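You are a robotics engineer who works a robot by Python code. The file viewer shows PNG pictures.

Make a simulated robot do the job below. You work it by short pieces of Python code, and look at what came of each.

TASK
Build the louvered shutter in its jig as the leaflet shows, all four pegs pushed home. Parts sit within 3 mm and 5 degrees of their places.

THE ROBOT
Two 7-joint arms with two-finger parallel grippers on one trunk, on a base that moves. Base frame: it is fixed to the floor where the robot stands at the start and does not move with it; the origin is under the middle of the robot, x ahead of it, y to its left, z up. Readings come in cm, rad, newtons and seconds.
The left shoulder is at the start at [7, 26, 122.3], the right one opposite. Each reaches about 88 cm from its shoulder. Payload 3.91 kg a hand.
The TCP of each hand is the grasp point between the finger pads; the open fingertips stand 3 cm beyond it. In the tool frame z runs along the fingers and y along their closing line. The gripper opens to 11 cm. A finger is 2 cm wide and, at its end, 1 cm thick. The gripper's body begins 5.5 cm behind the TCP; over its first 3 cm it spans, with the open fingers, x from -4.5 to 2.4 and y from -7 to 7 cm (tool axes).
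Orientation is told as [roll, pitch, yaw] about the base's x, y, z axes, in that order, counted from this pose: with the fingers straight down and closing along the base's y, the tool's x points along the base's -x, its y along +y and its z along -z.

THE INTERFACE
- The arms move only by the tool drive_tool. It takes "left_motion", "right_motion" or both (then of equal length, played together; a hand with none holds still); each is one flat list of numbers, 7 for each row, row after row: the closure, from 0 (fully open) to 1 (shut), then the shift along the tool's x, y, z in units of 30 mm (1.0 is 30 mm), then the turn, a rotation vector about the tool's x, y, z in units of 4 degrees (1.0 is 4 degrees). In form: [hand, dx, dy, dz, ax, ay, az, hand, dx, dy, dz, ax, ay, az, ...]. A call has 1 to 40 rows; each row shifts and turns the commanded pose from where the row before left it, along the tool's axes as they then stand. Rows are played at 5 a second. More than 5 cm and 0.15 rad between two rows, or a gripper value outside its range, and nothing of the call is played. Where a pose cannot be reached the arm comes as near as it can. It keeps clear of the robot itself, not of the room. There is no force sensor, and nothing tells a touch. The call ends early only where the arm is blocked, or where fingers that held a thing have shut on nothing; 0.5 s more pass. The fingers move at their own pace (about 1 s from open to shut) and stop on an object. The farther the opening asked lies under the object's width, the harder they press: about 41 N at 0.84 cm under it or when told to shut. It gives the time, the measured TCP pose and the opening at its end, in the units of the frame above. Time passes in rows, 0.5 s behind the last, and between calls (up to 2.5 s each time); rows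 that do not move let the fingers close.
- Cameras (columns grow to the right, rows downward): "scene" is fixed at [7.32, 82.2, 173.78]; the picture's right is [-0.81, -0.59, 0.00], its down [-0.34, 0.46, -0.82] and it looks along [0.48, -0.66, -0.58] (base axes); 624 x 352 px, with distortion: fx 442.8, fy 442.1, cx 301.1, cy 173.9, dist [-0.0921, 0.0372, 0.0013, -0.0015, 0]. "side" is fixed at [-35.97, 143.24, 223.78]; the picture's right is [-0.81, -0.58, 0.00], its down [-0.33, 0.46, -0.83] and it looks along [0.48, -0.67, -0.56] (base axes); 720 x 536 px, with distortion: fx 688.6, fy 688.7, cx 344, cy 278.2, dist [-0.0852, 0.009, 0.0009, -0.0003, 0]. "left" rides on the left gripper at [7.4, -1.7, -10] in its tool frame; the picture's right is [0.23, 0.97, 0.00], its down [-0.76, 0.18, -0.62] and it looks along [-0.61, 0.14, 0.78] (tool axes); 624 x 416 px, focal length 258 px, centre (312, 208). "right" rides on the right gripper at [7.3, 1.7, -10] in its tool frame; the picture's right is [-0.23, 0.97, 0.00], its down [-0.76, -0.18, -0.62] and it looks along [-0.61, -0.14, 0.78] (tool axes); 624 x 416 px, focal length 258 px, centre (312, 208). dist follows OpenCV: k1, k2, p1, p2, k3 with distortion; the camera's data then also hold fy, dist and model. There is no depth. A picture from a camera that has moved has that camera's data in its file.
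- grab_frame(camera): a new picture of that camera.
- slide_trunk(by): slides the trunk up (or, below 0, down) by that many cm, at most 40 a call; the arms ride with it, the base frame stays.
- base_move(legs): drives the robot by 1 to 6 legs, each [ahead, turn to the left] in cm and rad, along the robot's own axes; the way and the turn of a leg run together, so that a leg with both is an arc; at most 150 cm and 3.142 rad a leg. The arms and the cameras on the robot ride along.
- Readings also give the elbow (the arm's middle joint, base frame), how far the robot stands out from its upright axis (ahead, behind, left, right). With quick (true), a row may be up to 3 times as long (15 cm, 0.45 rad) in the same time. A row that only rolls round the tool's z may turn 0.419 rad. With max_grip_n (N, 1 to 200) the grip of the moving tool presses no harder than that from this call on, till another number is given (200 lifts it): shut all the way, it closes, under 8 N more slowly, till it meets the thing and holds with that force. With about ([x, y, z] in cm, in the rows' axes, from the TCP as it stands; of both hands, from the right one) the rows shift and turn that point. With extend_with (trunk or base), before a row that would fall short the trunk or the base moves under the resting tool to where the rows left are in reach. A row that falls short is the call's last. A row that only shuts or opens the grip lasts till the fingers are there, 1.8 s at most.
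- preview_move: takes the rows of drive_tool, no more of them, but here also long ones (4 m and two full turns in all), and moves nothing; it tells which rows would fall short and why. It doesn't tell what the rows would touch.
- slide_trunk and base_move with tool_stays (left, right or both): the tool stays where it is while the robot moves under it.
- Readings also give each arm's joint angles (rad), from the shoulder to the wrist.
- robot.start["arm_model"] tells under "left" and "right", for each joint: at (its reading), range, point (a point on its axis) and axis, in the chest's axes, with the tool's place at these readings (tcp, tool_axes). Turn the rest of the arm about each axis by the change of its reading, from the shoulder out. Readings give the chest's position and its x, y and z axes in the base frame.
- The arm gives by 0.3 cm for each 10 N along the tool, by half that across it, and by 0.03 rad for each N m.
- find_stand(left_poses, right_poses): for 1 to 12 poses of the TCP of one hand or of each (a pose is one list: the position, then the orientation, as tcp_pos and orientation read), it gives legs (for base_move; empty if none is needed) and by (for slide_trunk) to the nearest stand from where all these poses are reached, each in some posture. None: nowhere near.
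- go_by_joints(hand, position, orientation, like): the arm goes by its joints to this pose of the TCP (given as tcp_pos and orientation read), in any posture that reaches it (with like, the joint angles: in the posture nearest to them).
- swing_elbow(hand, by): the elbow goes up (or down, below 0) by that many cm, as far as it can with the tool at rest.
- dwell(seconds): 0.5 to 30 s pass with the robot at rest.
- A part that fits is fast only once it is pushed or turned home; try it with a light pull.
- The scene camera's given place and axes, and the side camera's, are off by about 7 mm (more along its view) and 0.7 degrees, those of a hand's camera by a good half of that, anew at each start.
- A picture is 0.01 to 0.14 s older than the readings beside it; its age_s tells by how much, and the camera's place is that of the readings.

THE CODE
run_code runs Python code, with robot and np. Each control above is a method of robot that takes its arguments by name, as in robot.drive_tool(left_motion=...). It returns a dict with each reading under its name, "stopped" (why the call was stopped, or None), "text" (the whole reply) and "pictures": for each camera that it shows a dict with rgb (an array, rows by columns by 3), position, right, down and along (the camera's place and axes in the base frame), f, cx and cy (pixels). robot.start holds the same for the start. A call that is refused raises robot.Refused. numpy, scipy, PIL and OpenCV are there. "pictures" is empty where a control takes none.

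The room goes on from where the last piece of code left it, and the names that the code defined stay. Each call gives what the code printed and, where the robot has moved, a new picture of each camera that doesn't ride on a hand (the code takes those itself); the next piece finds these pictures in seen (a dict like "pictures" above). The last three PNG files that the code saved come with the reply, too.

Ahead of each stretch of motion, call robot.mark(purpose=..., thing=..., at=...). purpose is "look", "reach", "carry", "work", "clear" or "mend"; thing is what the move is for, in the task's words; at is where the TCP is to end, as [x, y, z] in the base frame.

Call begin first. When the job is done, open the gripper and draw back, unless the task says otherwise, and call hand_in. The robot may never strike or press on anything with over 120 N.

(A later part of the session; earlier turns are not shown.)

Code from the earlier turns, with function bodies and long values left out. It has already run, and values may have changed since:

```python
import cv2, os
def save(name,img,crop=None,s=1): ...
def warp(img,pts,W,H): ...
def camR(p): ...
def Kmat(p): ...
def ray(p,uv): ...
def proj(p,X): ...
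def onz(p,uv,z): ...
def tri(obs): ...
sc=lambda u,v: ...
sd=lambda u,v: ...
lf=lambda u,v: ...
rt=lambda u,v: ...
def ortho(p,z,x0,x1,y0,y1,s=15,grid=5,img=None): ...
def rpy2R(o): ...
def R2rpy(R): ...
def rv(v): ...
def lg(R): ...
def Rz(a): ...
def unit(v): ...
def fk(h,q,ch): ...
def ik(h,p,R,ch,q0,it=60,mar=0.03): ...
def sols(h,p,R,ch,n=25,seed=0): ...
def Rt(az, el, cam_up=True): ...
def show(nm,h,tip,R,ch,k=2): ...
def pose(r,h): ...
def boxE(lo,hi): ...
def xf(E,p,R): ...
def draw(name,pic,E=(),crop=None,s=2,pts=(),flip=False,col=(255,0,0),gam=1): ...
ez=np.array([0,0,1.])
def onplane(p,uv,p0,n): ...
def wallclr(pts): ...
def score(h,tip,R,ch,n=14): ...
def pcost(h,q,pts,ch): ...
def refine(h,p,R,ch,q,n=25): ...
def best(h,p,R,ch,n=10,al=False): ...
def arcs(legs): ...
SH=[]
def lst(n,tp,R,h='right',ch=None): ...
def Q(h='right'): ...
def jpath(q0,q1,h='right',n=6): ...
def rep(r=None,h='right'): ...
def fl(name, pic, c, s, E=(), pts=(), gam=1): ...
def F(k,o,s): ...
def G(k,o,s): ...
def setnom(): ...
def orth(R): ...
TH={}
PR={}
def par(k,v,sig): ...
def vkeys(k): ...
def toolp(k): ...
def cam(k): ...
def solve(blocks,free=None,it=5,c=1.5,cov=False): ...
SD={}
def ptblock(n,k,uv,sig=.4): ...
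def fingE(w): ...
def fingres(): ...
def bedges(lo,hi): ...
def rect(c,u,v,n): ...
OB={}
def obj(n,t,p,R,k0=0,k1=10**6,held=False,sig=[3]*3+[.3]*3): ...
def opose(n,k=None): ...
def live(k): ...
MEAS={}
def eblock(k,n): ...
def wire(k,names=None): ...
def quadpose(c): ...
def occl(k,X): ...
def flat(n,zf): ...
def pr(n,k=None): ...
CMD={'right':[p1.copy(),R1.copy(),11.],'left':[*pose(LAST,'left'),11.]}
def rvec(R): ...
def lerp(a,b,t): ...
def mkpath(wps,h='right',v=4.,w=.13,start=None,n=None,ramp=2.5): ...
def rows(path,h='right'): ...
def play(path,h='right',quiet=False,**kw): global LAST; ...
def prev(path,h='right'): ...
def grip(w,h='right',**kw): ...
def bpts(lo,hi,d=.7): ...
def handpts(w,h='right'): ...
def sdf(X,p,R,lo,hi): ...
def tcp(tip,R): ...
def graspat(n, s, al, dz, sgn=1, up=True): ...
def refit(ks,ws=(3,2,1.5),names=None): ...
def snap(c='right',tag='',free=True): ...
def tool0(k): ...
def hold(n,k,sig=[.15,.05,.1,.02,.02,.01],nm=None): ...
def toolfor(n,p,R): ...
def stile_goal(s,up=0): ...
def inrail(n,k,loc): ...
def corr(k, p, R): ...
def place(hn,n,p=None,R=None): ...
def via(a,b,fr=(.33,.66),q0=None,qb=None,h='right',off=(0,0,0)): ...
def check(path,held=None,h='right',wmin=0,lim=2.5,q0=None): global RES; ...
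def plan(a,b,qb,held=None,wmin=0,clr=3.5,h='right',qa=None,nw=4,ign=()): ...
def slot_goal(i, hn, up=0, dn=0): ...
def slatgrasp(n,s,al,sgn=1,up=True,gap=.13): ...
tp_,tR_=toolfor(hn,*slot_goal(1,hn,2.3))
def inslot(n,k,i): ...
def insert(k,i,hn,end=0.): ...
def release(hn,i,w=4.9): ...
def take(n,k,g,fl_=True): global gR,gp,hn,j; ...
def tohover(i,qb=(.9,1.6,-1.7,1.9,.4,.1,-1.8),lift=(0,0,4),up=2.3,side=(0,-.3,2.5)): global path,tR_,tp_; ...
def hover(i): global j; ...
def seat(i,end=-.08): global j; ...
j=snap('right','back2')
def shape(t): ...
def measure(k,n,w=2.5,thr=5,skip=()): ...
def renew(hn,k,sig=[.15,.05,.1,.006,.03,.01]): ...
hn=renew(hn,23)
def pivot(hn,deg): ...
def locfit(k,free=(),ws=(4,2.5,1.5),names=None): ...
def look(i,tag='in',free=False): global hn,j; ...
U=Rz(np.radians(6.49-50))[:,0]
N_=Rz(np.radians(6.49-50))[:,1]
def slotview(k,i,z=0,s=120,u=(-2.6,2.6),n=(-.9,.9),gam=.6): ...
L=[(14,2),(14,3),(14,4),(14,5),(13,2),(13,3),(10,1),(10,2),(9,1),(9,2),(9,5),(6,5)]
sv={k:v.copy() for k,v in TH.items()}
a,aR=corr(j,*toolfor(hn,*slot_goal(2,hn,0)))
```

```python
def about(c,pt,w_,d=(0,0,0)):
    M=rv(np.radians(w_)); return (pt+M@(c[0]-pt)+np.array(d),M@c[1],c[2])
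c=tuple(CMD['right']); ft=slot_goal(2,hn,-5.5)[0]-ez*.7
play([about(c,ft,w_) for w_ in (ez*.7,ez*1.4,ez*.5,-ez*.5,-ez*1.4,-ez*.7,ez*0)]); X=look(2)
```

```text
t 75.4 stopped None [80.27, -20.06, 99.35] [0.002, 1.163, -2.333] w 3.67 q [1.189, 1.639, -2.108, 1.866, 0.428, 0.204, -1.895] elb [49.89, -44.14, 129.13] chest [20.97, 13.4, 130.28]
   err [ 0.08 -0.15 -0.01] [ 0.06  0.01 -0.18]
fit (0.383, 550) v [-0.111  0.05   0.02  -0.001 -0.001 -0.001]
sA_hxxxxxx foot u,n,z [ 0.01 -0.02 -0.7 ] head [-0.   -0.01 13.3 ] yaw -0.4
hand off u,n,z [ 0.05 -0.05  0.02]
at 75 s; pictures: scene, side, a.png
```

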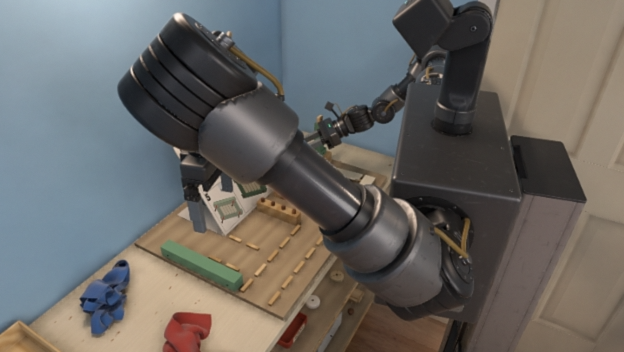

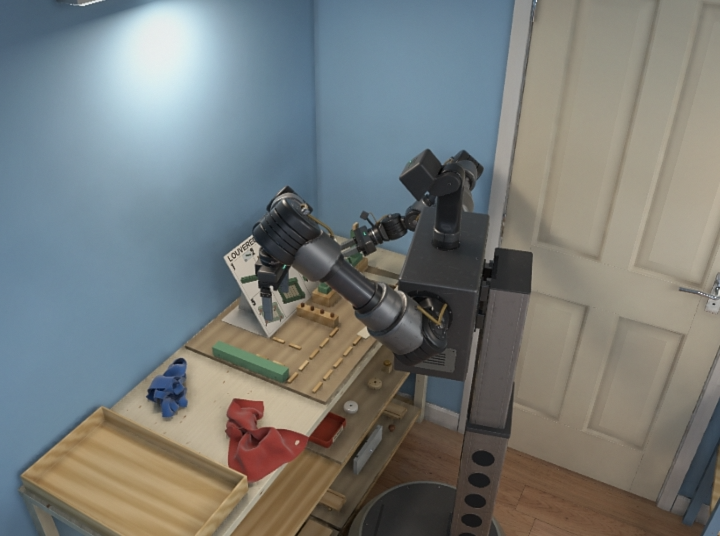

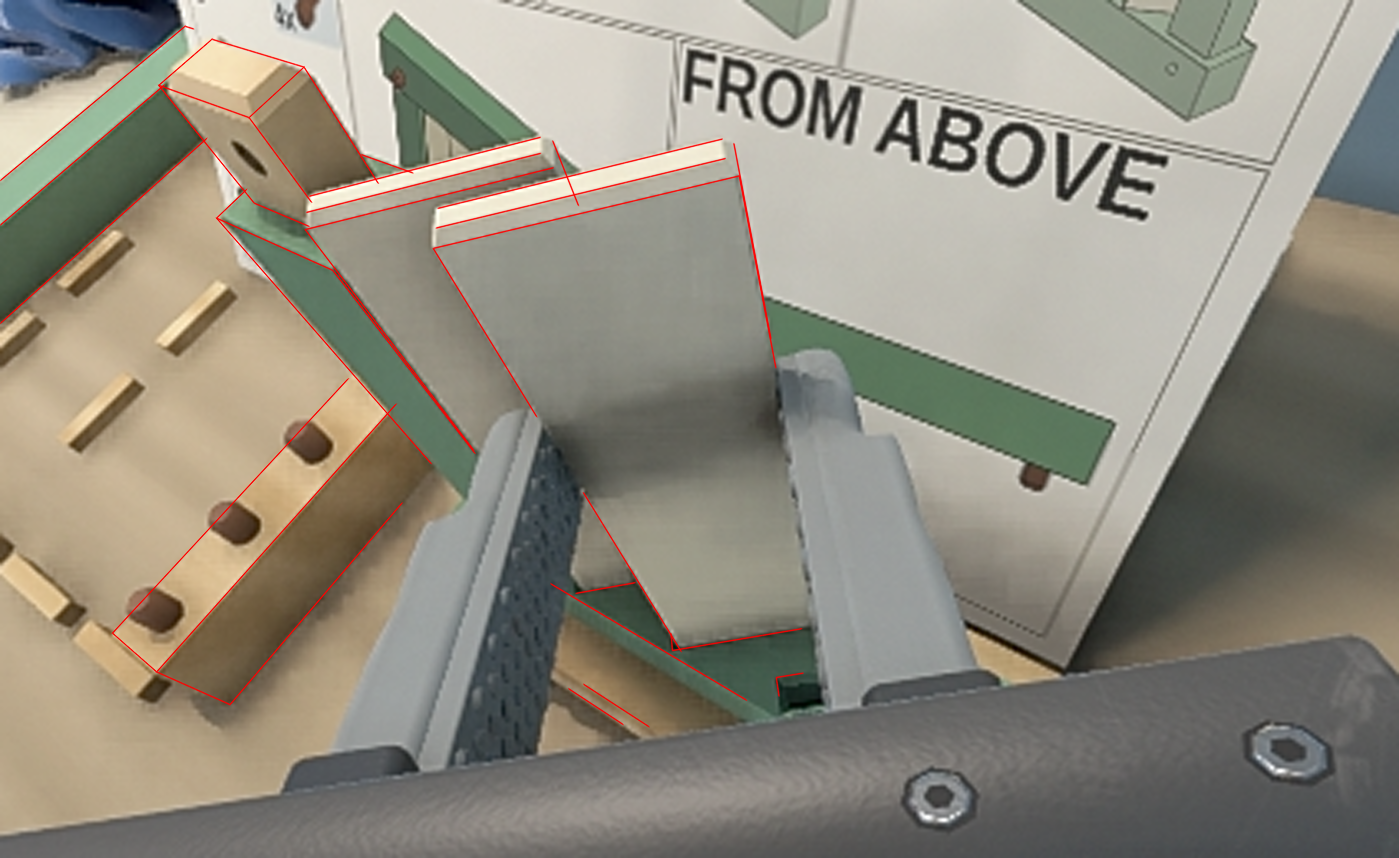

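```python
robot.mark(purpose='work',thing='slat',at=a.tolist())
play(mkpath([(a-ez*.15,aR)],v=.45)); X=look(2)
if X[0,2]<-1.33:
    j=release(hn,2)
    gp,gR=slatgrasp('sB',5.3,30,gap=.04); c0=tuple(CMD['right'])
    W=plan((c0[0]-c0[1][:,2]*4+[-1,0,1],c0[1],4.9),(gp+[0,0,8],gR,4.9),[.6,1.5,-1.5,2.1,-.4,-.07,.6],nw=4,clr=3)
    for w_ in W: print(w_[0],w_[1][:,2],w_[1][:,0])
    path=mkpath(W+[(gp+ez*2.5,gR,4.9)],w=.145); check(path+mkpath([(gp,gR)],start=path[-1]),lim=3); prev(path+[(gp,gR,5.)])
```

```text
t 76.6 stopped None [80.23, -20.0, 98.5] [0.001, 1.165, -2.333] w 3.67 q [1.171, 1.618, -2.126, 1.848, 0.464, 0.202, -1.894] elb [50.51, -43.57, 128.55] chest [20.93, 13.4, 130.29]
   err [ 0.04 -0.09  0.04] [ 0.16 -0.05 -0.13]
fit (0.29, 503) v [-0.095  0.039  0.026 -0.001  0.    -0.001]
sA_hxxxxxxx foot u,n,z [ 0.02 -0.03 -1.49] head [ 0.01 -0.02 12.51] yaw -0.3
hand off u,n,z [ 0.07 -0.05  0.13]
t 77.2 stopped None [80.28, -20.05, 98.39] [0.001, 1.165, -2.333] w 4.84 q [1.169, 1.614, -2.129, 1.845, 0.471, 0.204, -1.894] elb [50.88, -43.78, 128.03] chest [20.98, 13.39, 130.28]
   err [ 0.09 -0.14 -0.07] [ 0.16 -0.05 -0.13]
fit (0.316, 594) v [-0.094  0.016 -0.014  0.001 -0.004 -0.001]
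S2 foot u,n,z [-0.04  0.02 -1.51] head [-0.05 -0.03 12.49] yaw -0.2
[ 76.662 -22.571 101.054] [ 0.633  0.664 -0.397] [0.273 0.289 0.918]
[ 73.689 -21.558  99.365] [ 0.576  0.613 -0.541] [ 0.688 -0.006  0.725]
[ 70.345 -20.172  97.882] [ 0.476  0.57  -0.67 ] [ 0.879 -0.329  0.345]
[ 66.87  -18.656  96.444] [ 0.341  0.538 -0.771] [ 0.785 -0.614 -0.081]
[ 63.13  -16.779  95.274] [ 0.186  0.517 -0.836] [ 0.439 -0.805 -0.4  ]
[ 58.893 -14.468  94.678] [ 0.028  0.499 -0.866] [-0.048 -0.865 -0.5  ]
26 rows; ik err 0.000 margin 0.18 [ 0.99  1.55 -2.01  2.17 -0.28 -0.12  0.67] fing-S1 2.34@0 fing-S2 0.43@0 fing-board 0.08@25 fing-sB 0.55@25
preview: every row is in reach
at 77 s; pictures: scene, side, a.png, b.png
```

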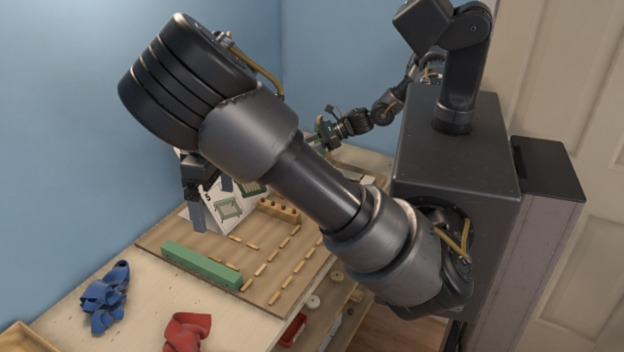

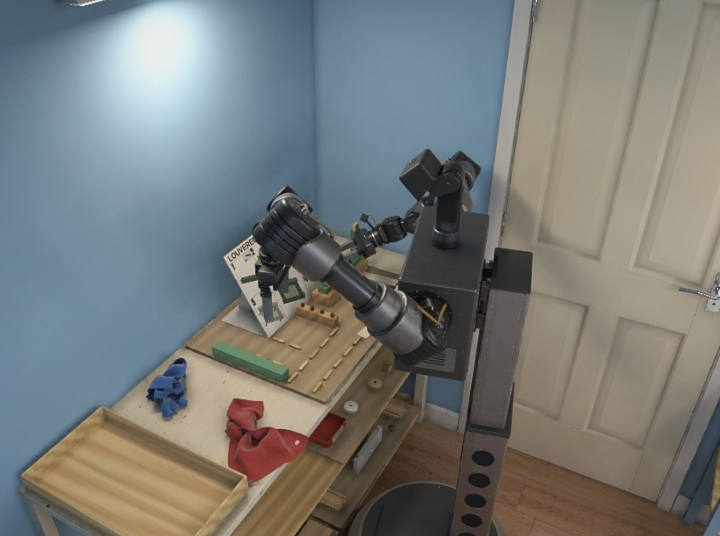

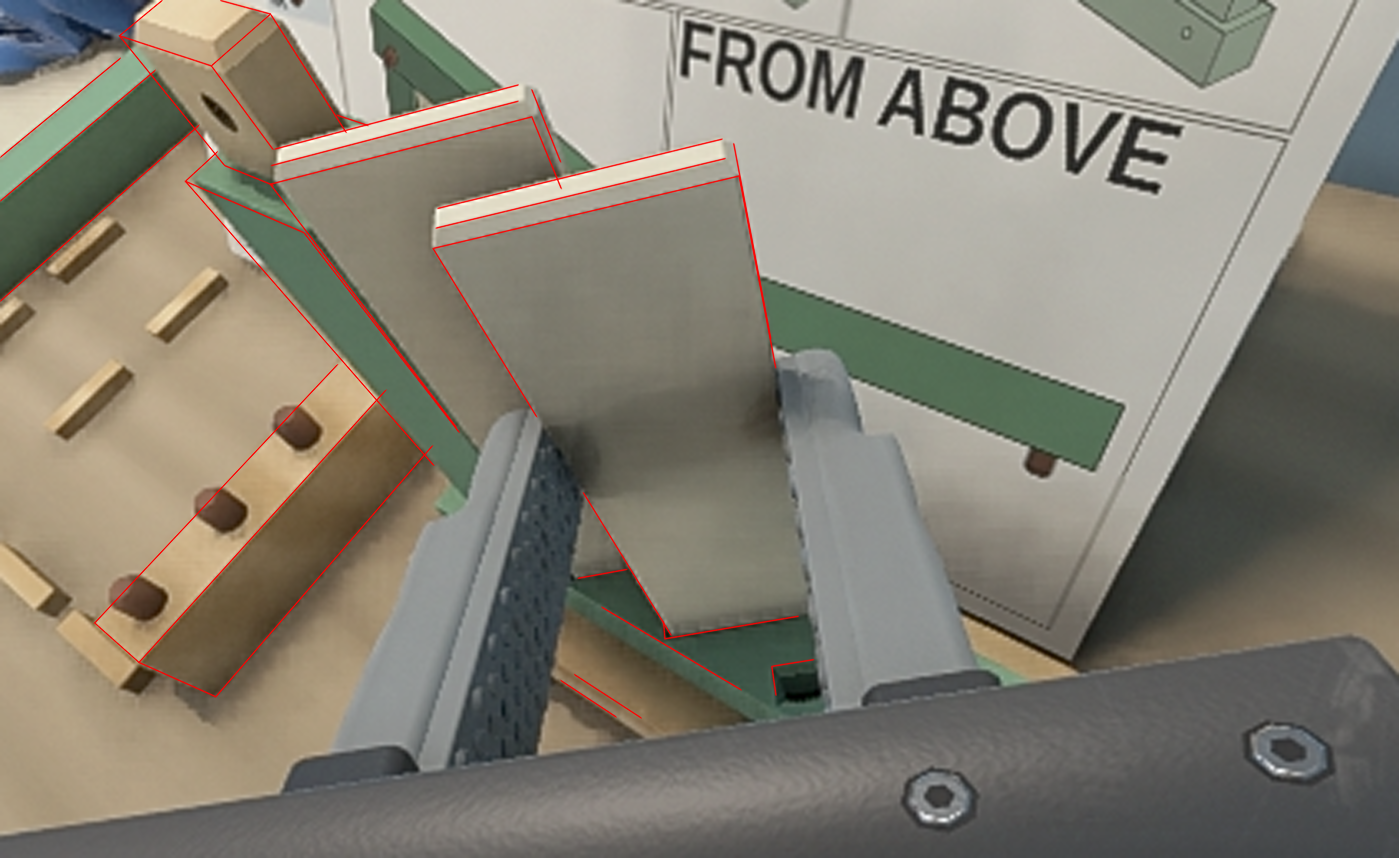

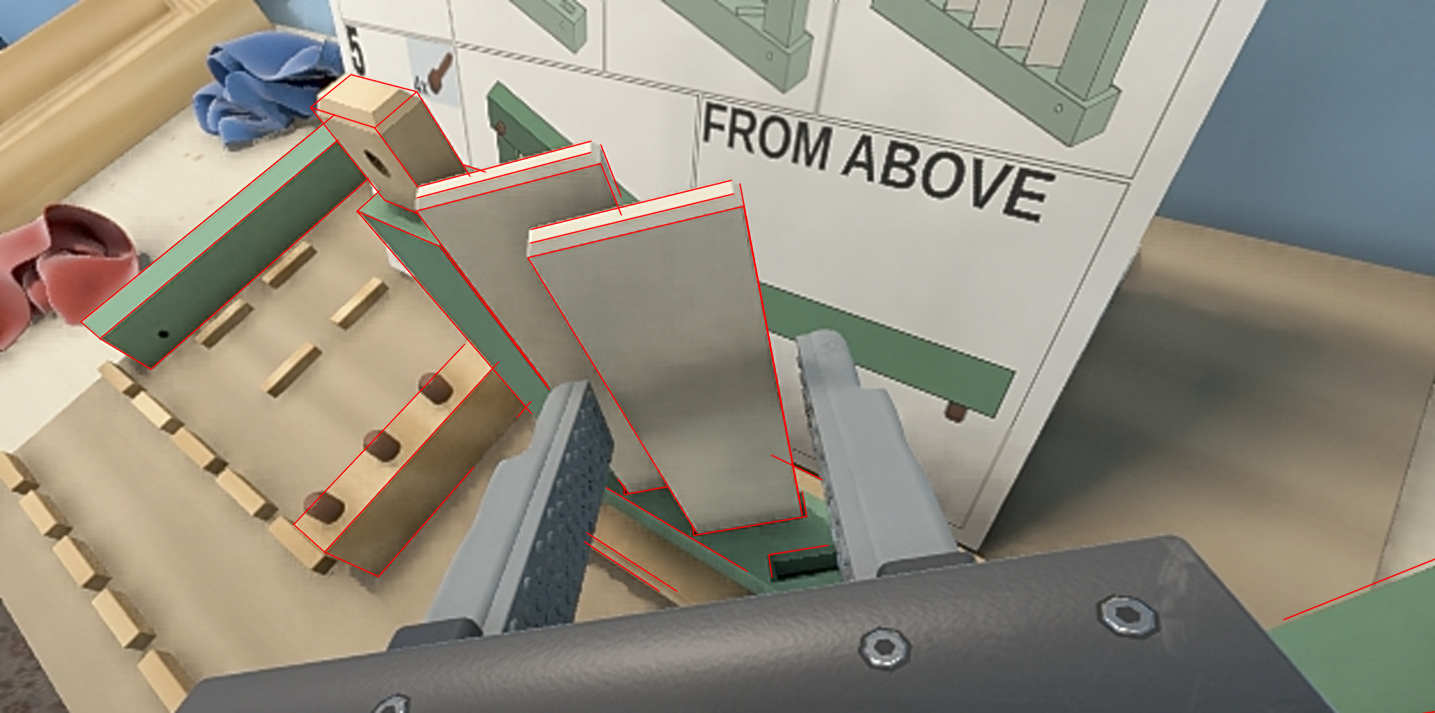

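```python
p,R=toolp(5); f5=F(5,(0,0),2)
for uv in [(222,364),(1065,243),(1187,90),(85,210),(64,240)]: print((onplane(cam(5),f5(*uv)[1],p+R[:,0]*2.37,R[:,0])-p)@R)
def tryfit(n,g,i,ups=(0,),q0=None,w=4.6):
    print(n,'pick',end=' '); check([(*g,4.7)],q0=q0,lim=2.5)
    p,R=opose(n); obj('tmp','slat',g[1].T@(p-g[0]),g[1].T@R,k0=10**7,held=True)
    for up in ups: print('   slot',i,up,end=' '); check([(*toolfor('tmp',*slot_goal(i,'tmp',up)),w_) for w_ in(3.7,w)],lim=2.)
    del OB['tmp']
tryfit('sB',slatgrasp('sB',5.0,30,gap=.04),3,q0=np.array([1,1.55,-2,2.17,-.28,-.12,.67]))
tryfit('sB',slatgrasp('sB',5.0,35,gap=.04),3,q0=np.array([1,1.55,-2,2.17,-.28,-.12,.67]))
for al,s_ in((30,5.3),(35,5.3)): tryfit('sD',slatgrasp('sD',s_,al,gap=.3),4,q0=np.array([.3,1.68,-1.65,1.94,.4,-.39,1.7]))
for al,s_ in((35,6.8),(40,6.75),(45,6.7)): tryfit('sC',slatgrasp('sC',s_,al,gap=.06),5,(.6,.8),q0=np.array([.5,1.5,-1.3,1.4,-.5,.48,.3]))
```

```text
[ 2.37   5.386 -5.715]
[ 2.37  -5.204 -5.643]
[ 2.37  -5.288 -7.505]
[ 2.37   5.4   -7.486]
[ 2.37   5.721 -7.261]
sB pick 1 rows; ik err 0.000 margin 0.34 [ 0.99  1.54 -2.01  2.18 -0.28 -0.13  0.68] fing-board 0.08@0 fing-sB 0.45@0
   slot 3 0 2 rows; ik err 0.000 margin 0.60 [ 1.28  1.76 -1.96  1.87  0.07  0.26 -1.89] fing-S2 1.56@1
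sB pick 1 rows; ik err 0.000 margin 0.38 [ 0.96  1.55 -2.03  2.13 -0.18 -0.01  0.63] fing-board 0.08@0 fing-sB 0.45@0
   slot 3 0 2 rows; ik err 0.000 margin 0.62 [ 1.29  1.76 -1.87  1.89 -0.1   0.22 -1.88] fing-S2 1.56@1
sD pick 1 rows; ik err 0.000 margin 0.46 [ 0.35  1.7  -1.55  2.05  0.08 -0.48  1.76] fing-board 0.28@0 fing-sC 1.22@0 fing-sD 0.45@0
   slot 4 0 2 rows; ik err 0.000 margin 0.62 [ 1.29  1.77 -1.95  1.78  0.06  0.35 -1.88] fing-stR_in 0.15@1
sD pick 1 rows; ik err 0.000 margin 0.46 [ 0.31  1.68 -1.63  2.05  0.31 -0.5   1.66] fing-board 0.28@0 fing-sC 1.09@0 fing-sD 0.45@0
   slot 4 0 2 rows; ik err 0.000 margin 0.71 [ 1.28  1.77 -1.85  1.81 -0.11  0.31 -1.89] fing-stR_in 0.27@1
sC pick 1 rows; ik err 0.000 margin 0.91 [ 0.33  1.66 -1.41  1.55 -0.34  0.63  0.27] fing-board 0.07@0 fing-sC 0.45@0 fing-sD -0.24@0 body-wallR 2.47@0 arm-wallR 2.46@0
   slot 5 0.6 2 rows; ik err 0.000 margin 0.76 [ 1.28  1.8  -1.78  1.74 -0.19  0.41 -1.9 ] fing-stR_in 0.03@0
   slot 5 0.8 2 rows; ik err 0.000 margin 0.76 [ 1.28  1.8  -1.77  1.74 -0.2   0.41 -1.9 ] fing-stR_in 0.22@0
sC pick 1 rows; ik err 0.000 margin 0.93 [ 0.31  1.63 -1.43  1.47 -0.29  0.76  0.27] fing-board 0.07@0 fing-sC 0.45@0 fing-sD -0.20@0 body-wallR 0.85@0 arm-wallR 1.24@0
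   slot 5 0.6 2 rows; ik err 0.000 margin 0.77 [ 1.29  1.79 -1.69  1.75 -0.36  0.37 -1.91] fing-stR_in 0.16@0
   slot 5 0.8 2 rows; ik err 0.000 margin 0.76 [ 1.29  1.79 -1.69  1.75 -0.37  0.37 -1.91] fing-stR_in 0.16@0
sC pick 1 rows; ik err 0.000 margin 0.97 [ 0.3   1.6  -1.44  1.39 -0.24  0.89  0.28] fing-board 0.07@0 fing-sC 0.45@0 fing-sD -0.23@0 body-wallR -0.63@0 cam-wallR 2.38@0 arm-wallR 0.11@0
   slot 5 0.6 2 rows; ik err 0.000 margin 0.76 [ 1.29  1.77 -1.61  1.75 -0.52  0.32 -1.91] fing-stR_in 0.12@0
   slot 5 0.8 2 rows; ik err 0.000 margin 0.76 [ 1.29  1.77 -1.61  1.75 -0.53  0.32 -1.91] fing-stR_in 0.16@0
at 77 s; pictures: none, as the robot has not moved
```

```python
robot.mark(purpose='reach',thing='slat',at=gp.tolist()); play(path)
j=snap('right','preB'); locfit(j,['sB'],(3,2,1.5)); pr('sB'); fl('b.png',cam(j),(0,100,624,416),2.3,wire(j))
p,R=opose('sB'); print('top of B',p[2]+.3)
if abs(p[2]-83.82)<.1 and abs(R[2,2])>.9995:
    TH['sB'][3:]=rvec(OB['sB']['R'].T@Rz(np.arctan2(R[1,0],R[0,0])))
    take('sB',j,slatgrasp('sB',5.0,30,gap=.02)); tohover(3)
```

```text
t 82.3 stopped None [58.98, -14.59, 89.13] [-0.001, -0.525, 1.514] w 4.84 q [1.016, 1.602, -1.958, 2.231, -0.353, -0.12, 0.702] elb [51.4, -43.39, 128.33] chest [20.93, 13.41, 130.31]
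   err [ 0.09 -0.12 -0.05] [ 0.07 -0.05 -0.08]
fit (0.229, 529) v [-0.01  -0.06  -0.001  0.    -0.001  0.   ]
sB [59.27 -7.69 83.82] ypr [-93.13   0.07  -0.01] sd [0.01 0.02 0.01] [0.24 0.09 0.09]
top of B 84.12373345934583
5 rows; ik err 0.000 margin 0.29 [ 0.98  1.54 -2.    2.18 -0.28 -0.13  0.68] fing-sB 0.51@4 fing-board 0.08@4
t 83.6 stopped None [58.84, -14.18, 86.72] [-0.003, -0.525, 1.514] w 4.84 q [0.967, 1.539, -1.991, 2.178, -0.271, -0.134, 0.677] elb [52.99, -42.61, 127.1] chest [20.95, 13.41, 130.31]
   err [-0.05 -0.13  0.03] [ 0.13 -0.24 -0.24]
t 84.7 stopped None [58.9, -14.14, 86.66] [0.004, -0.524, 1.509] w 3.65 q [0.97, 1.536, -1.986, 2.175, -0.284, -0.133, 0.688] elb [52.98, -42.44, 127.01] chest [20.95, 13.41, 130.31]
   err [ 0.01 -0.09 -0.03] [ 0.09  0.11 -0.33]
fit (0.21, 199) v [ 0.019 -0.04  -0.016 -0.001 -0.    -0.001]
[-4.094  0.     5.663  0.     0.     0.   ] [-4.183  0.048  5.703  0.     0.003  0.007] [0.047 0.024 0.073 0.004 0.003 0.004]
[ 58.9 -14.   90.7] [ 0.03  0.5  -0.87]
[ 63.7 -16.4  94. ] [ 0.19  0.51 -0.84]
[ 68.2 -18.1  97.3] [ 0.33  0.53 -0.78]
[ 72.5 -20.2 101.6] [ 0.46  0.56 -0.68]
[ 76.5 -22.5 105.6] [ 0.56  0.59 -0.58]
[ 80.5 -23.7 106.7] [ 0.6   0.63 -0.5 ]
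23 rows; ik err 0.000 margin 0.24 [ 1.18  1.79 -1.81  1.9   0.04  0.26 -1.86] fing-board 1.13@0 held-board 1.06@0 held-S2 1.50@22 held-rail 0.74@22 fing-S2 1.99@22
preview: every row is in reach
at 85 s; pictures: scene, side, b.png, a.png
```

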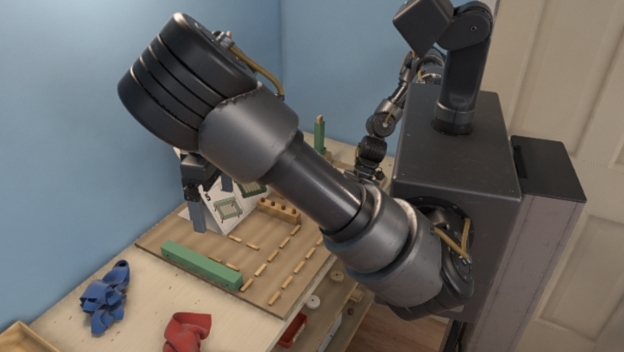

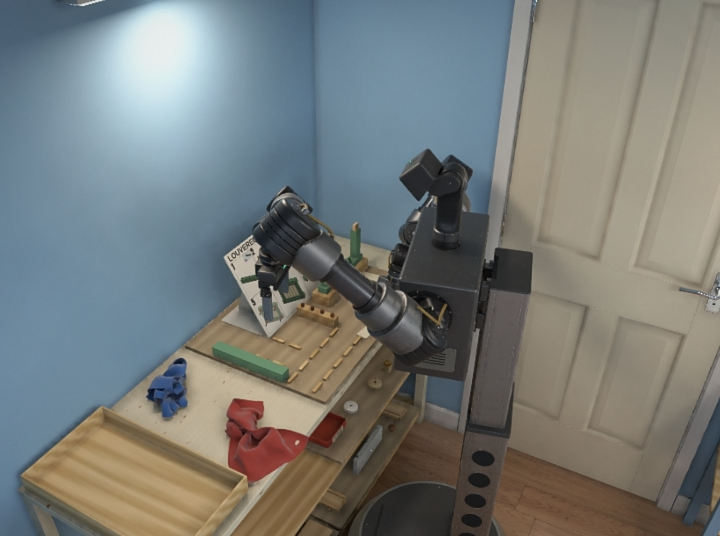

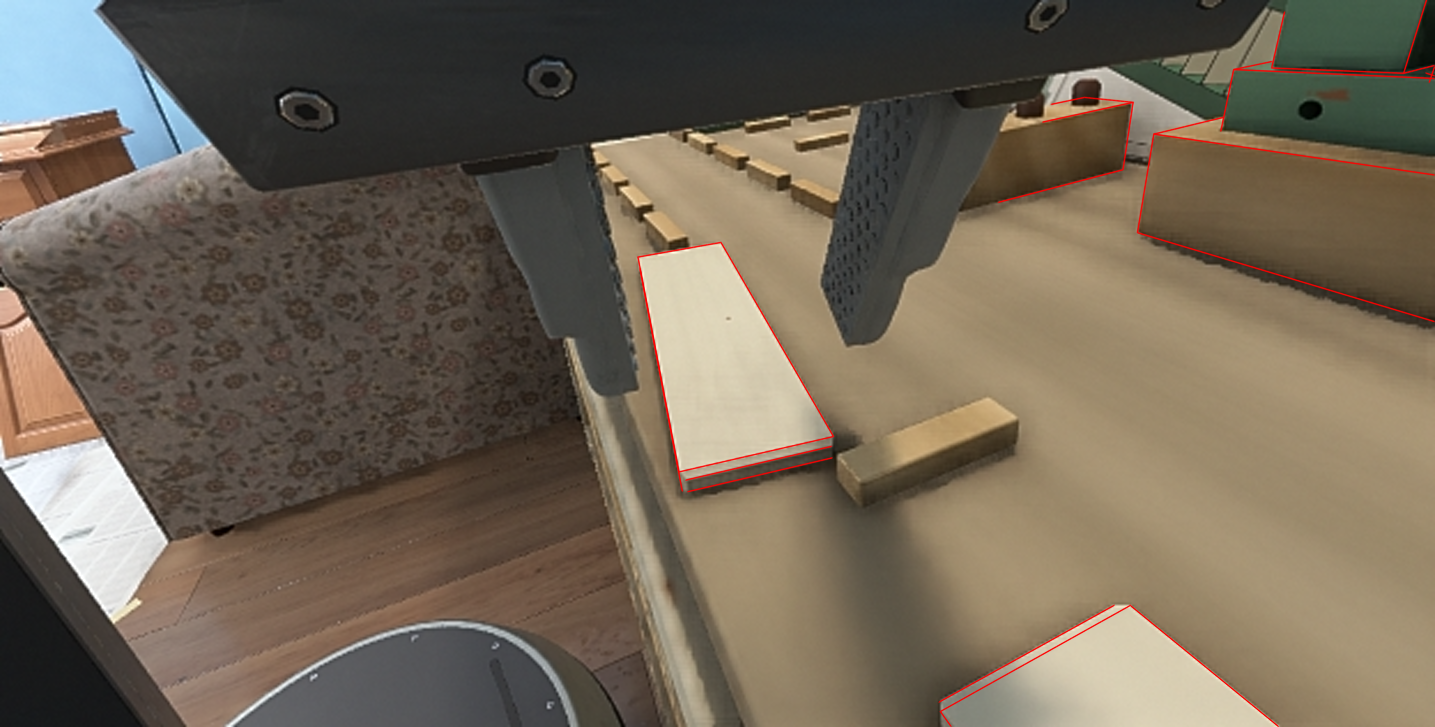

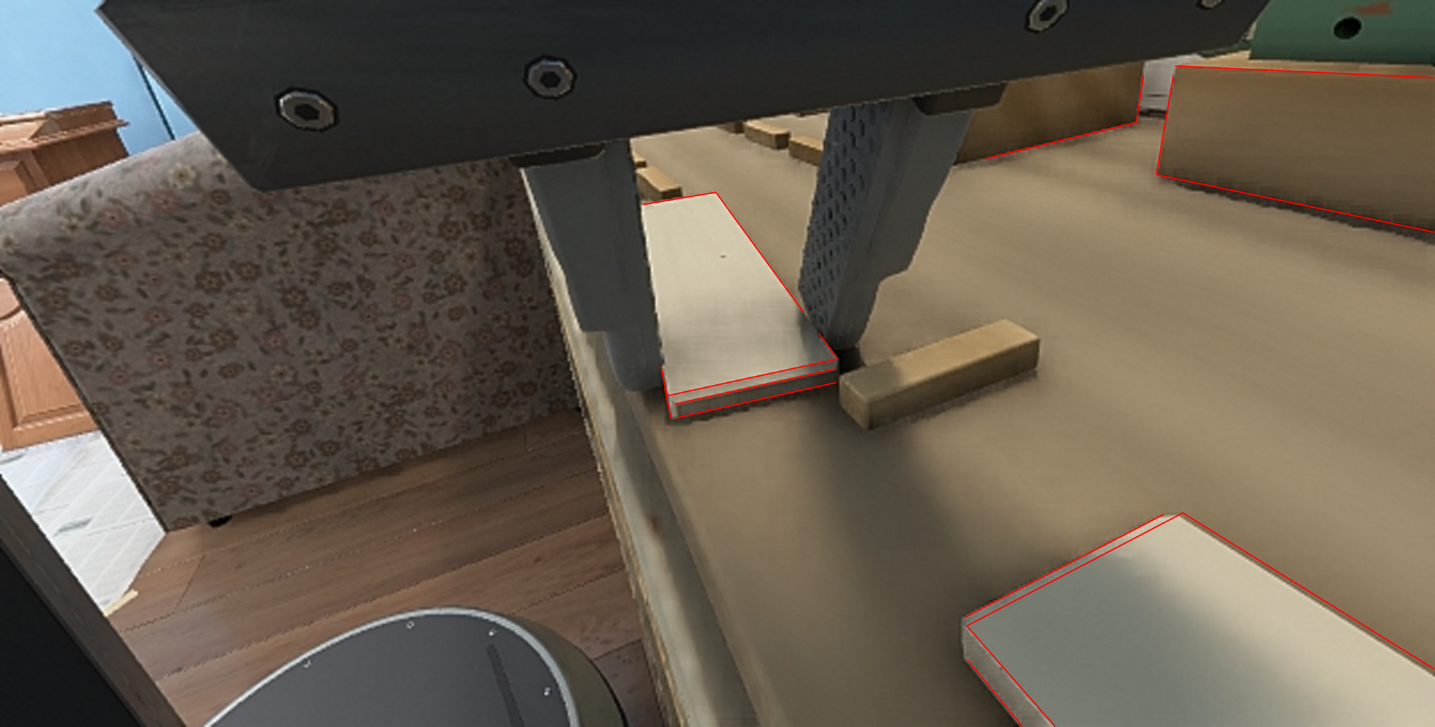

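```python
def hover(i):
    global j,hn
    robot.mark(purpose='carry',thing='slat',at=(tp_-ez*2.3).tolist()); play(path)
    j=snap('right','hover%d'%i); hn=renew(hn,j,[.05,.04,.06,.005,.01,.006]); locfit(j,[hn],(3,2,1.5,1.5)); print(PR[hn][0],TH[hn]); X=inslot(hn,j,i)
    draw('a.png',cam(j),wire(j),(100,40,524,300),3.3,gam=.8); return X
hover(3);
```

```text
t 89.7 stopped None [80.4, -23.43, 104.24] [-0.011, 1.055, -2.341] w 3.65 q [1.206, 1.787, -1.838, 1.901, 0.042, 0.267, -1.861] elb [45.36, -45.32, 131.57] chest [20.94, 13.46, 130.36]
   err [-0.08 -0.07  0.07] [ 0.15 -0.19  0.02]
fit (0.256, 508) v [-0.066 -0.076  0.02   0.001 -0.004  0.   ]
[-4.183  0.048  5.703  0.     0.     0.   ] [-4.181  0.044  5.69   0.002 -0.    -0.   ]
sB_hx foot u,n,z [ 0.09 -0.05  0.89] head [ 0.06 -0.14 14.89] yaw 0.1
at 90 s; pictures: scene, side, a.png
```

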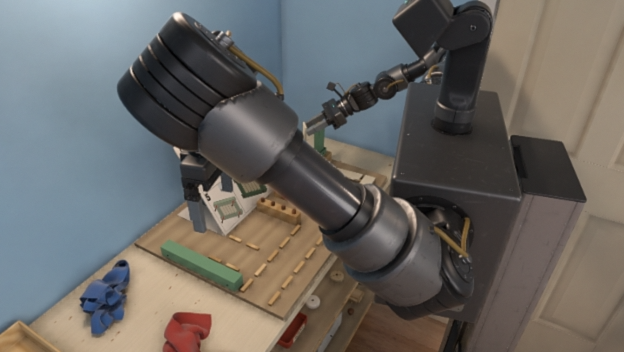

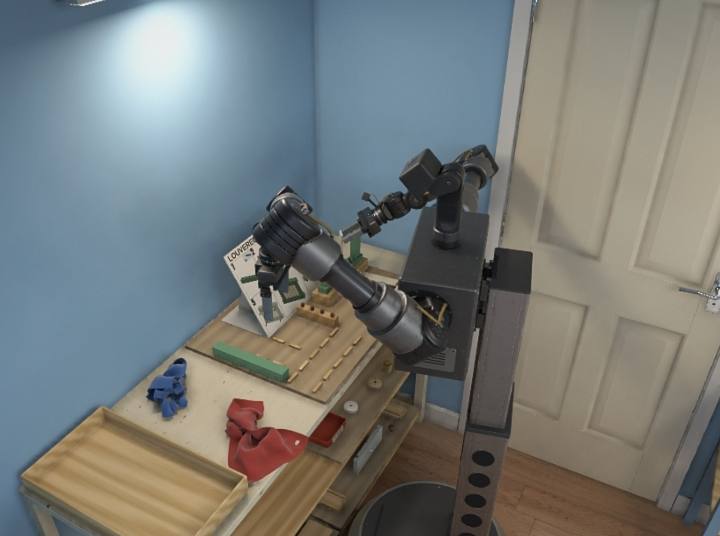

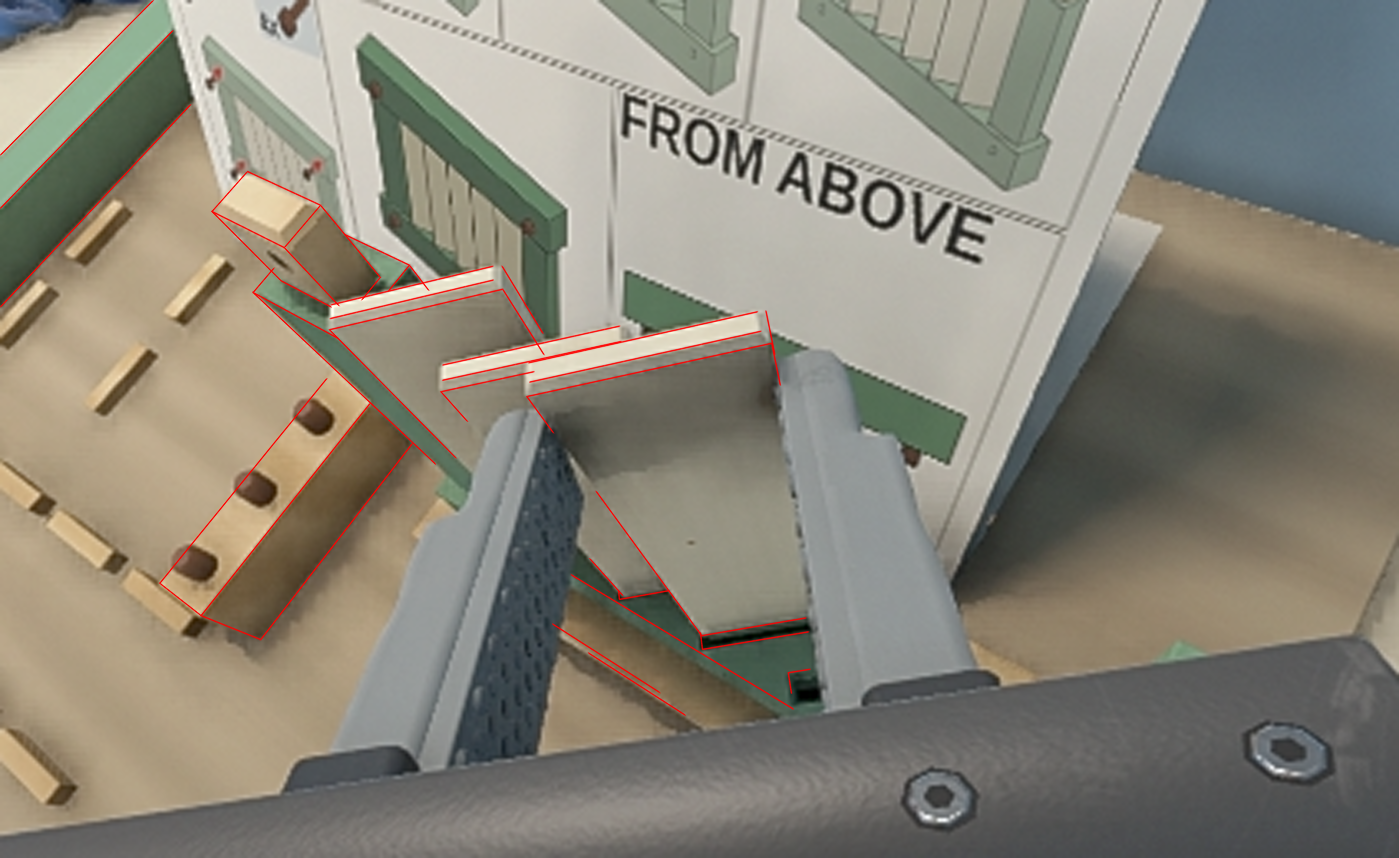

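```python
def enter(i,end=.75):
    global a,aR,ft
    a,aR=corr(j,*toolfor(hn,*slot_goal(i,hn,0))); ft=slot_goal(i,hn,-5.5)[0]
    path=mkpath([(a+ez*1.9,aR),(a+ez*1.25,aR)],v=.45)
    path+=[about((a+ez*z,aR,0),ft,ez*y) for z,y in zip(np.linspace(1.05,end,6),(0,.9,.5,-.5,-1.1,-.1))]
    check(path,wmin=3.7,lim=1.2); robot.mark(purpose='work',thing='slat',at=a.tolist()); play(path); return look(i)
X=enter(3)
if X[0,2]<-.5:
    play(mkpath([(a-ez*.15,aR)],v=.45)); X=look(3)
    if X[0,2]<-1.33: j=release(hn,3,4.7)
```

```text
11 rows; ik err 0.000 margin 0.61 [ 1.19  1.76 -1.87  1.88  0.07  0.25 -1.87] 
t 92.3 stopped None [80.5, -23.24, 102.55] [-0.013, 1.042, -2.351] w 3.65 q [1.185, 1.758, -1.868, 1.883, 0.079, 0.248, -1.864] elb [46.33, -44.73, 130.91] chest [20.9, 13.48, 130.36]
   err [-0.02 -0.03  0.  ] [-0.14  0.03 -0.23]
fit (0.341, 560) v [-0.09  -0.088 -0.02   0.003 -0.002 -0.003]
sB_hxx foot u,n,z [-0.01 -0.07 -0.79] head [ 0.03  0.   13.21] yaw -0.5
hand off u,n,z [ 0.08 -0.13  0.04]
t 93.5 stopped None [80.51, -23.23, 101.88] [-0.009, 1.046, -2.346] w 3.65 q [1.175, 1.744, -1.888, 1.871, 0.113, 0.248, -1.869] elb [47.22, -45.25, 130.68] chest [20.94, 13.46, 130.4]
   err [-0.02 -0.02  0.23] [-0.06 -0.21 -0.25]
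fit (0.336, 586) v [-0.076 -0.083  0.007  0.001 -0.     0.002]
sB_hxxx foot u,n,z [-0.01 -0.04 -1.46] head [-0.02  0.04 12.54] yaw -0.1
hand off u,n,z [ 0.04 -0.1   0.25]
t 94.4 stopped None [80.52, -23.28, 101.66] [-0.011, 1.046, -2.346] w 4.67 q [1.173, 1.74, -1.894, 1.869, 0.122, 0.248, -1.871] elb [47.09, -44.86, 131.05] chest [20.98, 13.45, 130.39]
   err [-0.01 -0.07  0.01] [-0.02 -0.17 -0.15]
fit (0.346, 642) v [-0.014 -0.028 -0.049 -0.001 -0.004  0.001]
S3 foot u,n,z [-0.06  0.02 -1.49] head [-0.04 -0.01 12.51] yaw -0.1
at 94 s; pictures: scene, side, a.png, b.png
```

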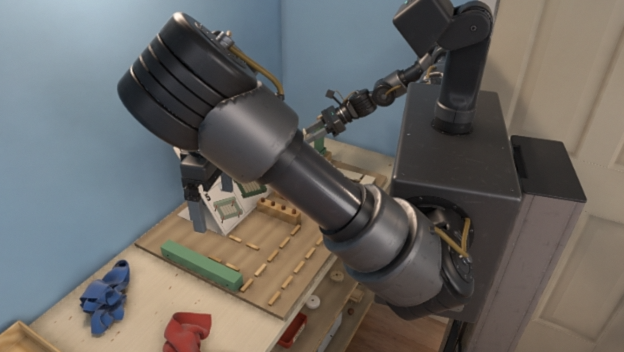

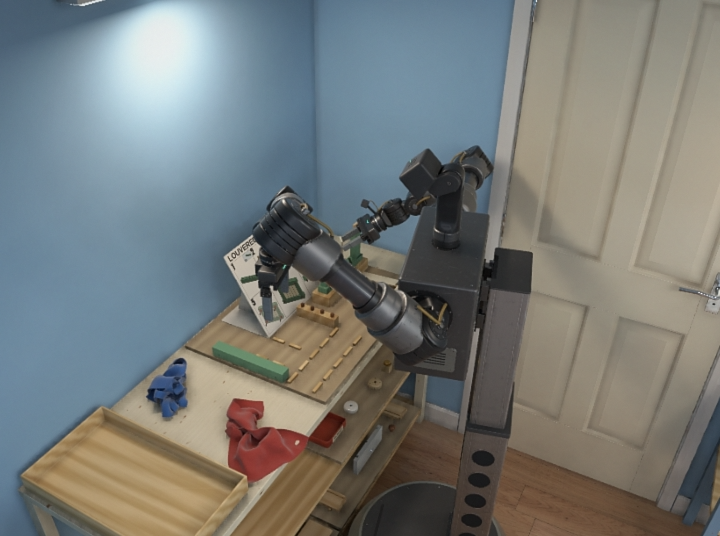

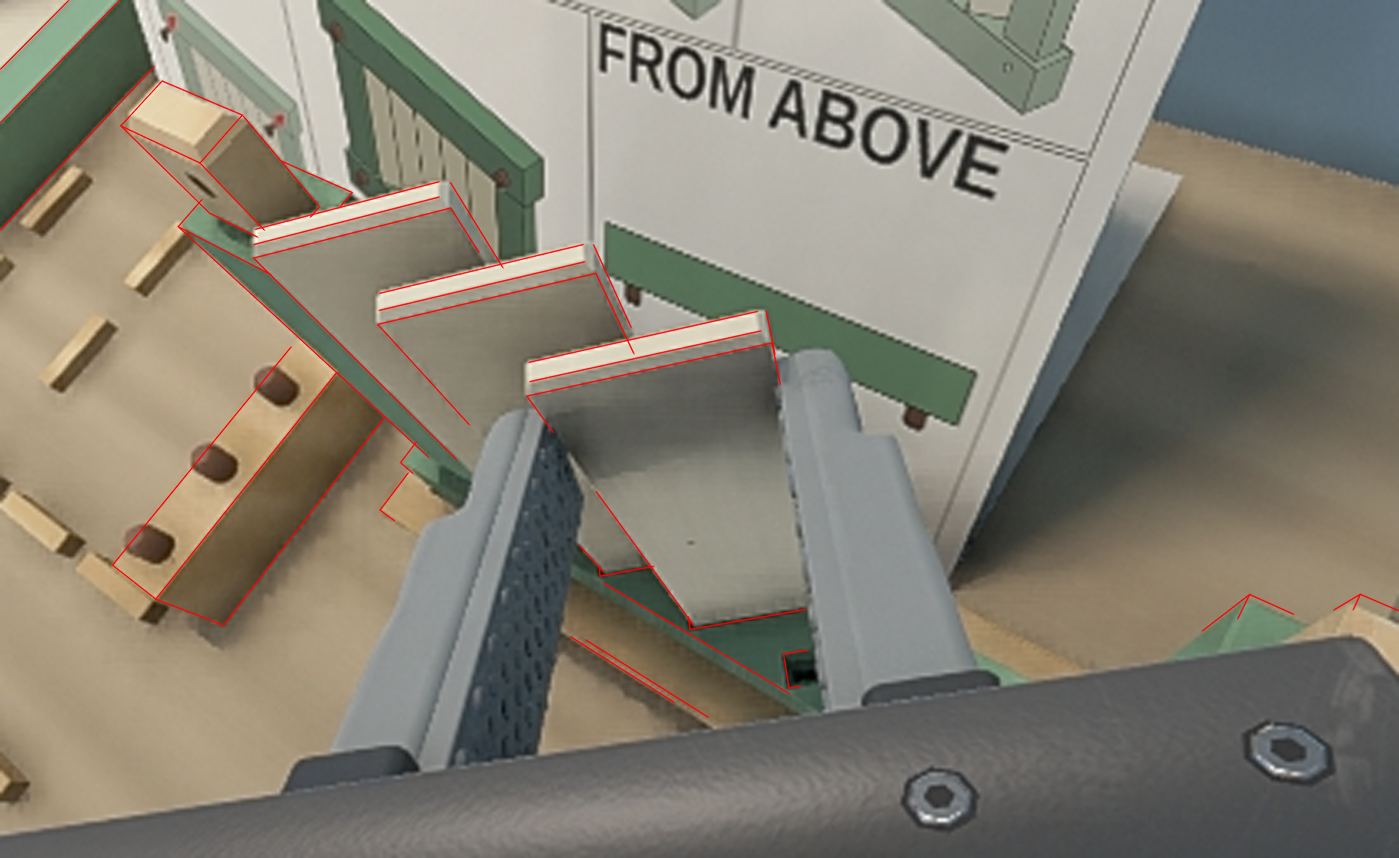

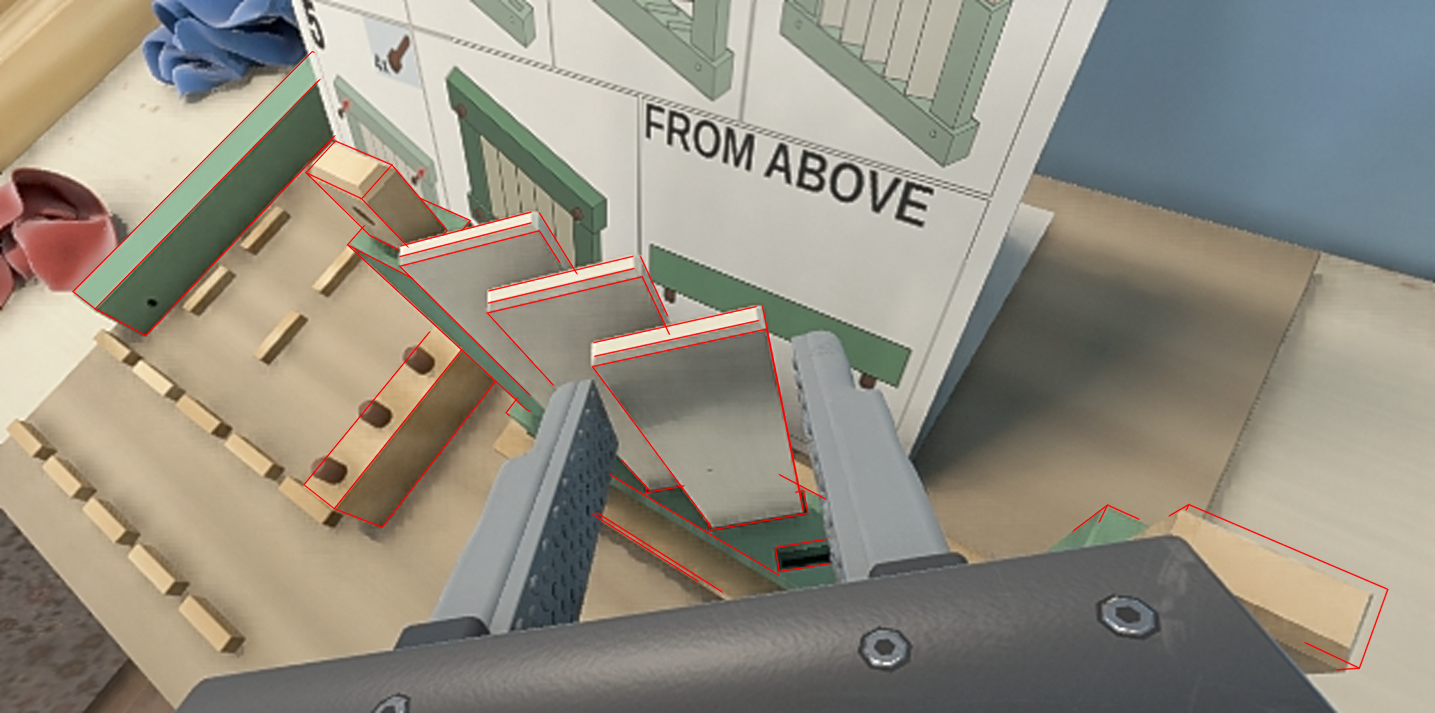

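```python
g=slatgrasp('sD',5.9,33,gap=.2); tryfit('sD',g,4,q0=np.array([.3,1.68,-1.65,1.94,.4,-.39,1.7]))
def goto_pre(g,qb,w=4.8,pre=(0,0,2.5),thing='slat',run=True,lim=.3):
    global gp,gR,path
    gp,gR=g; c0=tuple(CMD['right'])
    W=plan((c0[0]-c0[1][:,2]*3+[-.7,.3,2],c0[1],c0[2]),(gp+[0,0,8],gR,w),qb,nw=4,clr=3)
    for w_ in W: print(w_[0].round(1),w_[1][:,2].round(2))
    path=mkpath(W+[(gp+pre,gR,w)],w=.145); d=check(path,lim=3)
    if d>lim and prev(path+[(gp,gR,w)]) and run:
        robot.mark(purpose='reach',thing=thing,at=gp.tolist()); play(path); return True
if goto_pre(g,[.6,1.7,-1.7,2.05,.1,-.5,1.8]):
    j=snap('right','preD'); locfit(j,['sD'],(3,2,1.5)); pr('sD'); fl('b.png',cam(j),(0,100,624,416),2.3,wire(j))
```

```text
sD pick 1 rows; ik err 0.000 margin 0.46 [ 0.31  1.69 -1.61  2.06  0.25 -0.49  1.69] fing-board 0.18@0 fing-sC 0.57@0 fing-sD 0.45@0
   slot 4 0 2 rows; ik err 0.000 margin 0.71 [ 1.19  1.77 -1.8   1.81 -0.03  0.33 -1.87] fing-stR_in 0.22@1 fing-S3 0.89@0
[ 78.  -24.8 105.2] [ 0.59  0.63 -0.5 ]
[ 76.2 -26.4 103.6] [ 0.66  0.5  -0.56]
[ 74.1 -28.1 101.7] [ 0.68  0.36 -0.64]
[ 71.6 -29.7  99.6] [ 0.65  0.23 -0.73]
[ 68.8 -31.   97.3] [ 0.58  0.12 -0.8 ]
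[ 65.5 -31.9  94.8] [ 0.49  0.04 -0.87]
29 rows; ik err 0.000 margin 0.29 [ 1.25  1.84 -2.26  2.12 -0.07 -0.49  1.64] fing-stR_in 2.90@0 fing-S2 2.17@0 fing-S3 0.24@0 body-stR_in 2.96@0 fing-sC 1.81@28 fing-sD 1.36@28 fing-board 2.68@28
at 94 s; pictures: none, as the robot has not moved
```

```python
def goto_pre(g,qb,w=4.8,pre=(0,0,2.5),thing='slat',run=True,lim=.3,back=(4,2)):
    global gp,gR,path
    gp,gR=g; c0=tuple(CMD['right'])
    W=plan((c0[0]-c0[1][:,2]*back[0]+ez*back[1],c0[1],c0[2]),(gp+[0,0,8],gR,w),qb,nw=4,clr=3)
    for w_ in W: print(w_[0].round(1),w_[1][:,2].round(2))
    path=mkpath(W+[(gp+pre,gR,w)],w=.145); d=check(path,lim=3)
    if d>lim and prev(path+[(gp,gR,w)]) and run:
        robot.mark(purpose='reach',thing=thing,at=gp.tolist()); play(path); return True
if goto_pre(g,[.6,1.7,-1.7,2.05,.1,-.5,1.8]):
    j=snap('right','preD'); locfit(j,['sD'],(3,2,1.5)); pr('sD'); fl('b.png',cam(j),(0,100,624,416),2.3,wire(j))
```

```text
[ 78.1 -25.7 105.7] [ 0.59  0.63 -0.5 ]
[ 76.  -26.8 104.3] [ 0.66  0.51 -0.56]
[ 74.  -28.4 102.3] [ 0.68  0.37 -0.64]
[ 71.6 -29.9  99.9] [ 0.65  0.23 -0.73]
[ 68.7 -31.   97.5] [ 0.58  0.13 -0.8 ]
[ 65.5 -31.9  94.8] [ 0.49  0.04 -0.87]
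30 rows; ik err 0.000 margin 0.29 [ 1.26  1.84 -2.26  2.12 -0.07 -0.49  1.64] fing-stR_in 2.72@0 fing-S2 2.18@0 fing-S3 0.42@0 body-stR_in 2.85@0 fing-sC 1.81@29 fing-sD 1.36@29 fing-board 2.68@29
preview: every row is in reach
t 100.8 stopped None [65.45, -32.05, 89.46] [-0.018, -0.507, 0.125] w 4.67 q [1.271, 1.847, -2.265, 2.117, -0.086, -0.483, 1.635] elb [42.35, -45.77, 130.57] chest [20.96, 13.4, 130.23]
   err [-0.06 -0.12  0.11] [0.09 0.25 0.02]
fit (0.322, 768) v [-0.088 -0.019 -0.044 -0.    -0.002 -0.   ]
sD [ 72.85 -31.12  84.21] ypr [-173.47   -3.64    0.82] sd [0.   0.   0.01] [0.23 0.05 0.05]
at 101 s; pictures: scene, side, b.png
```

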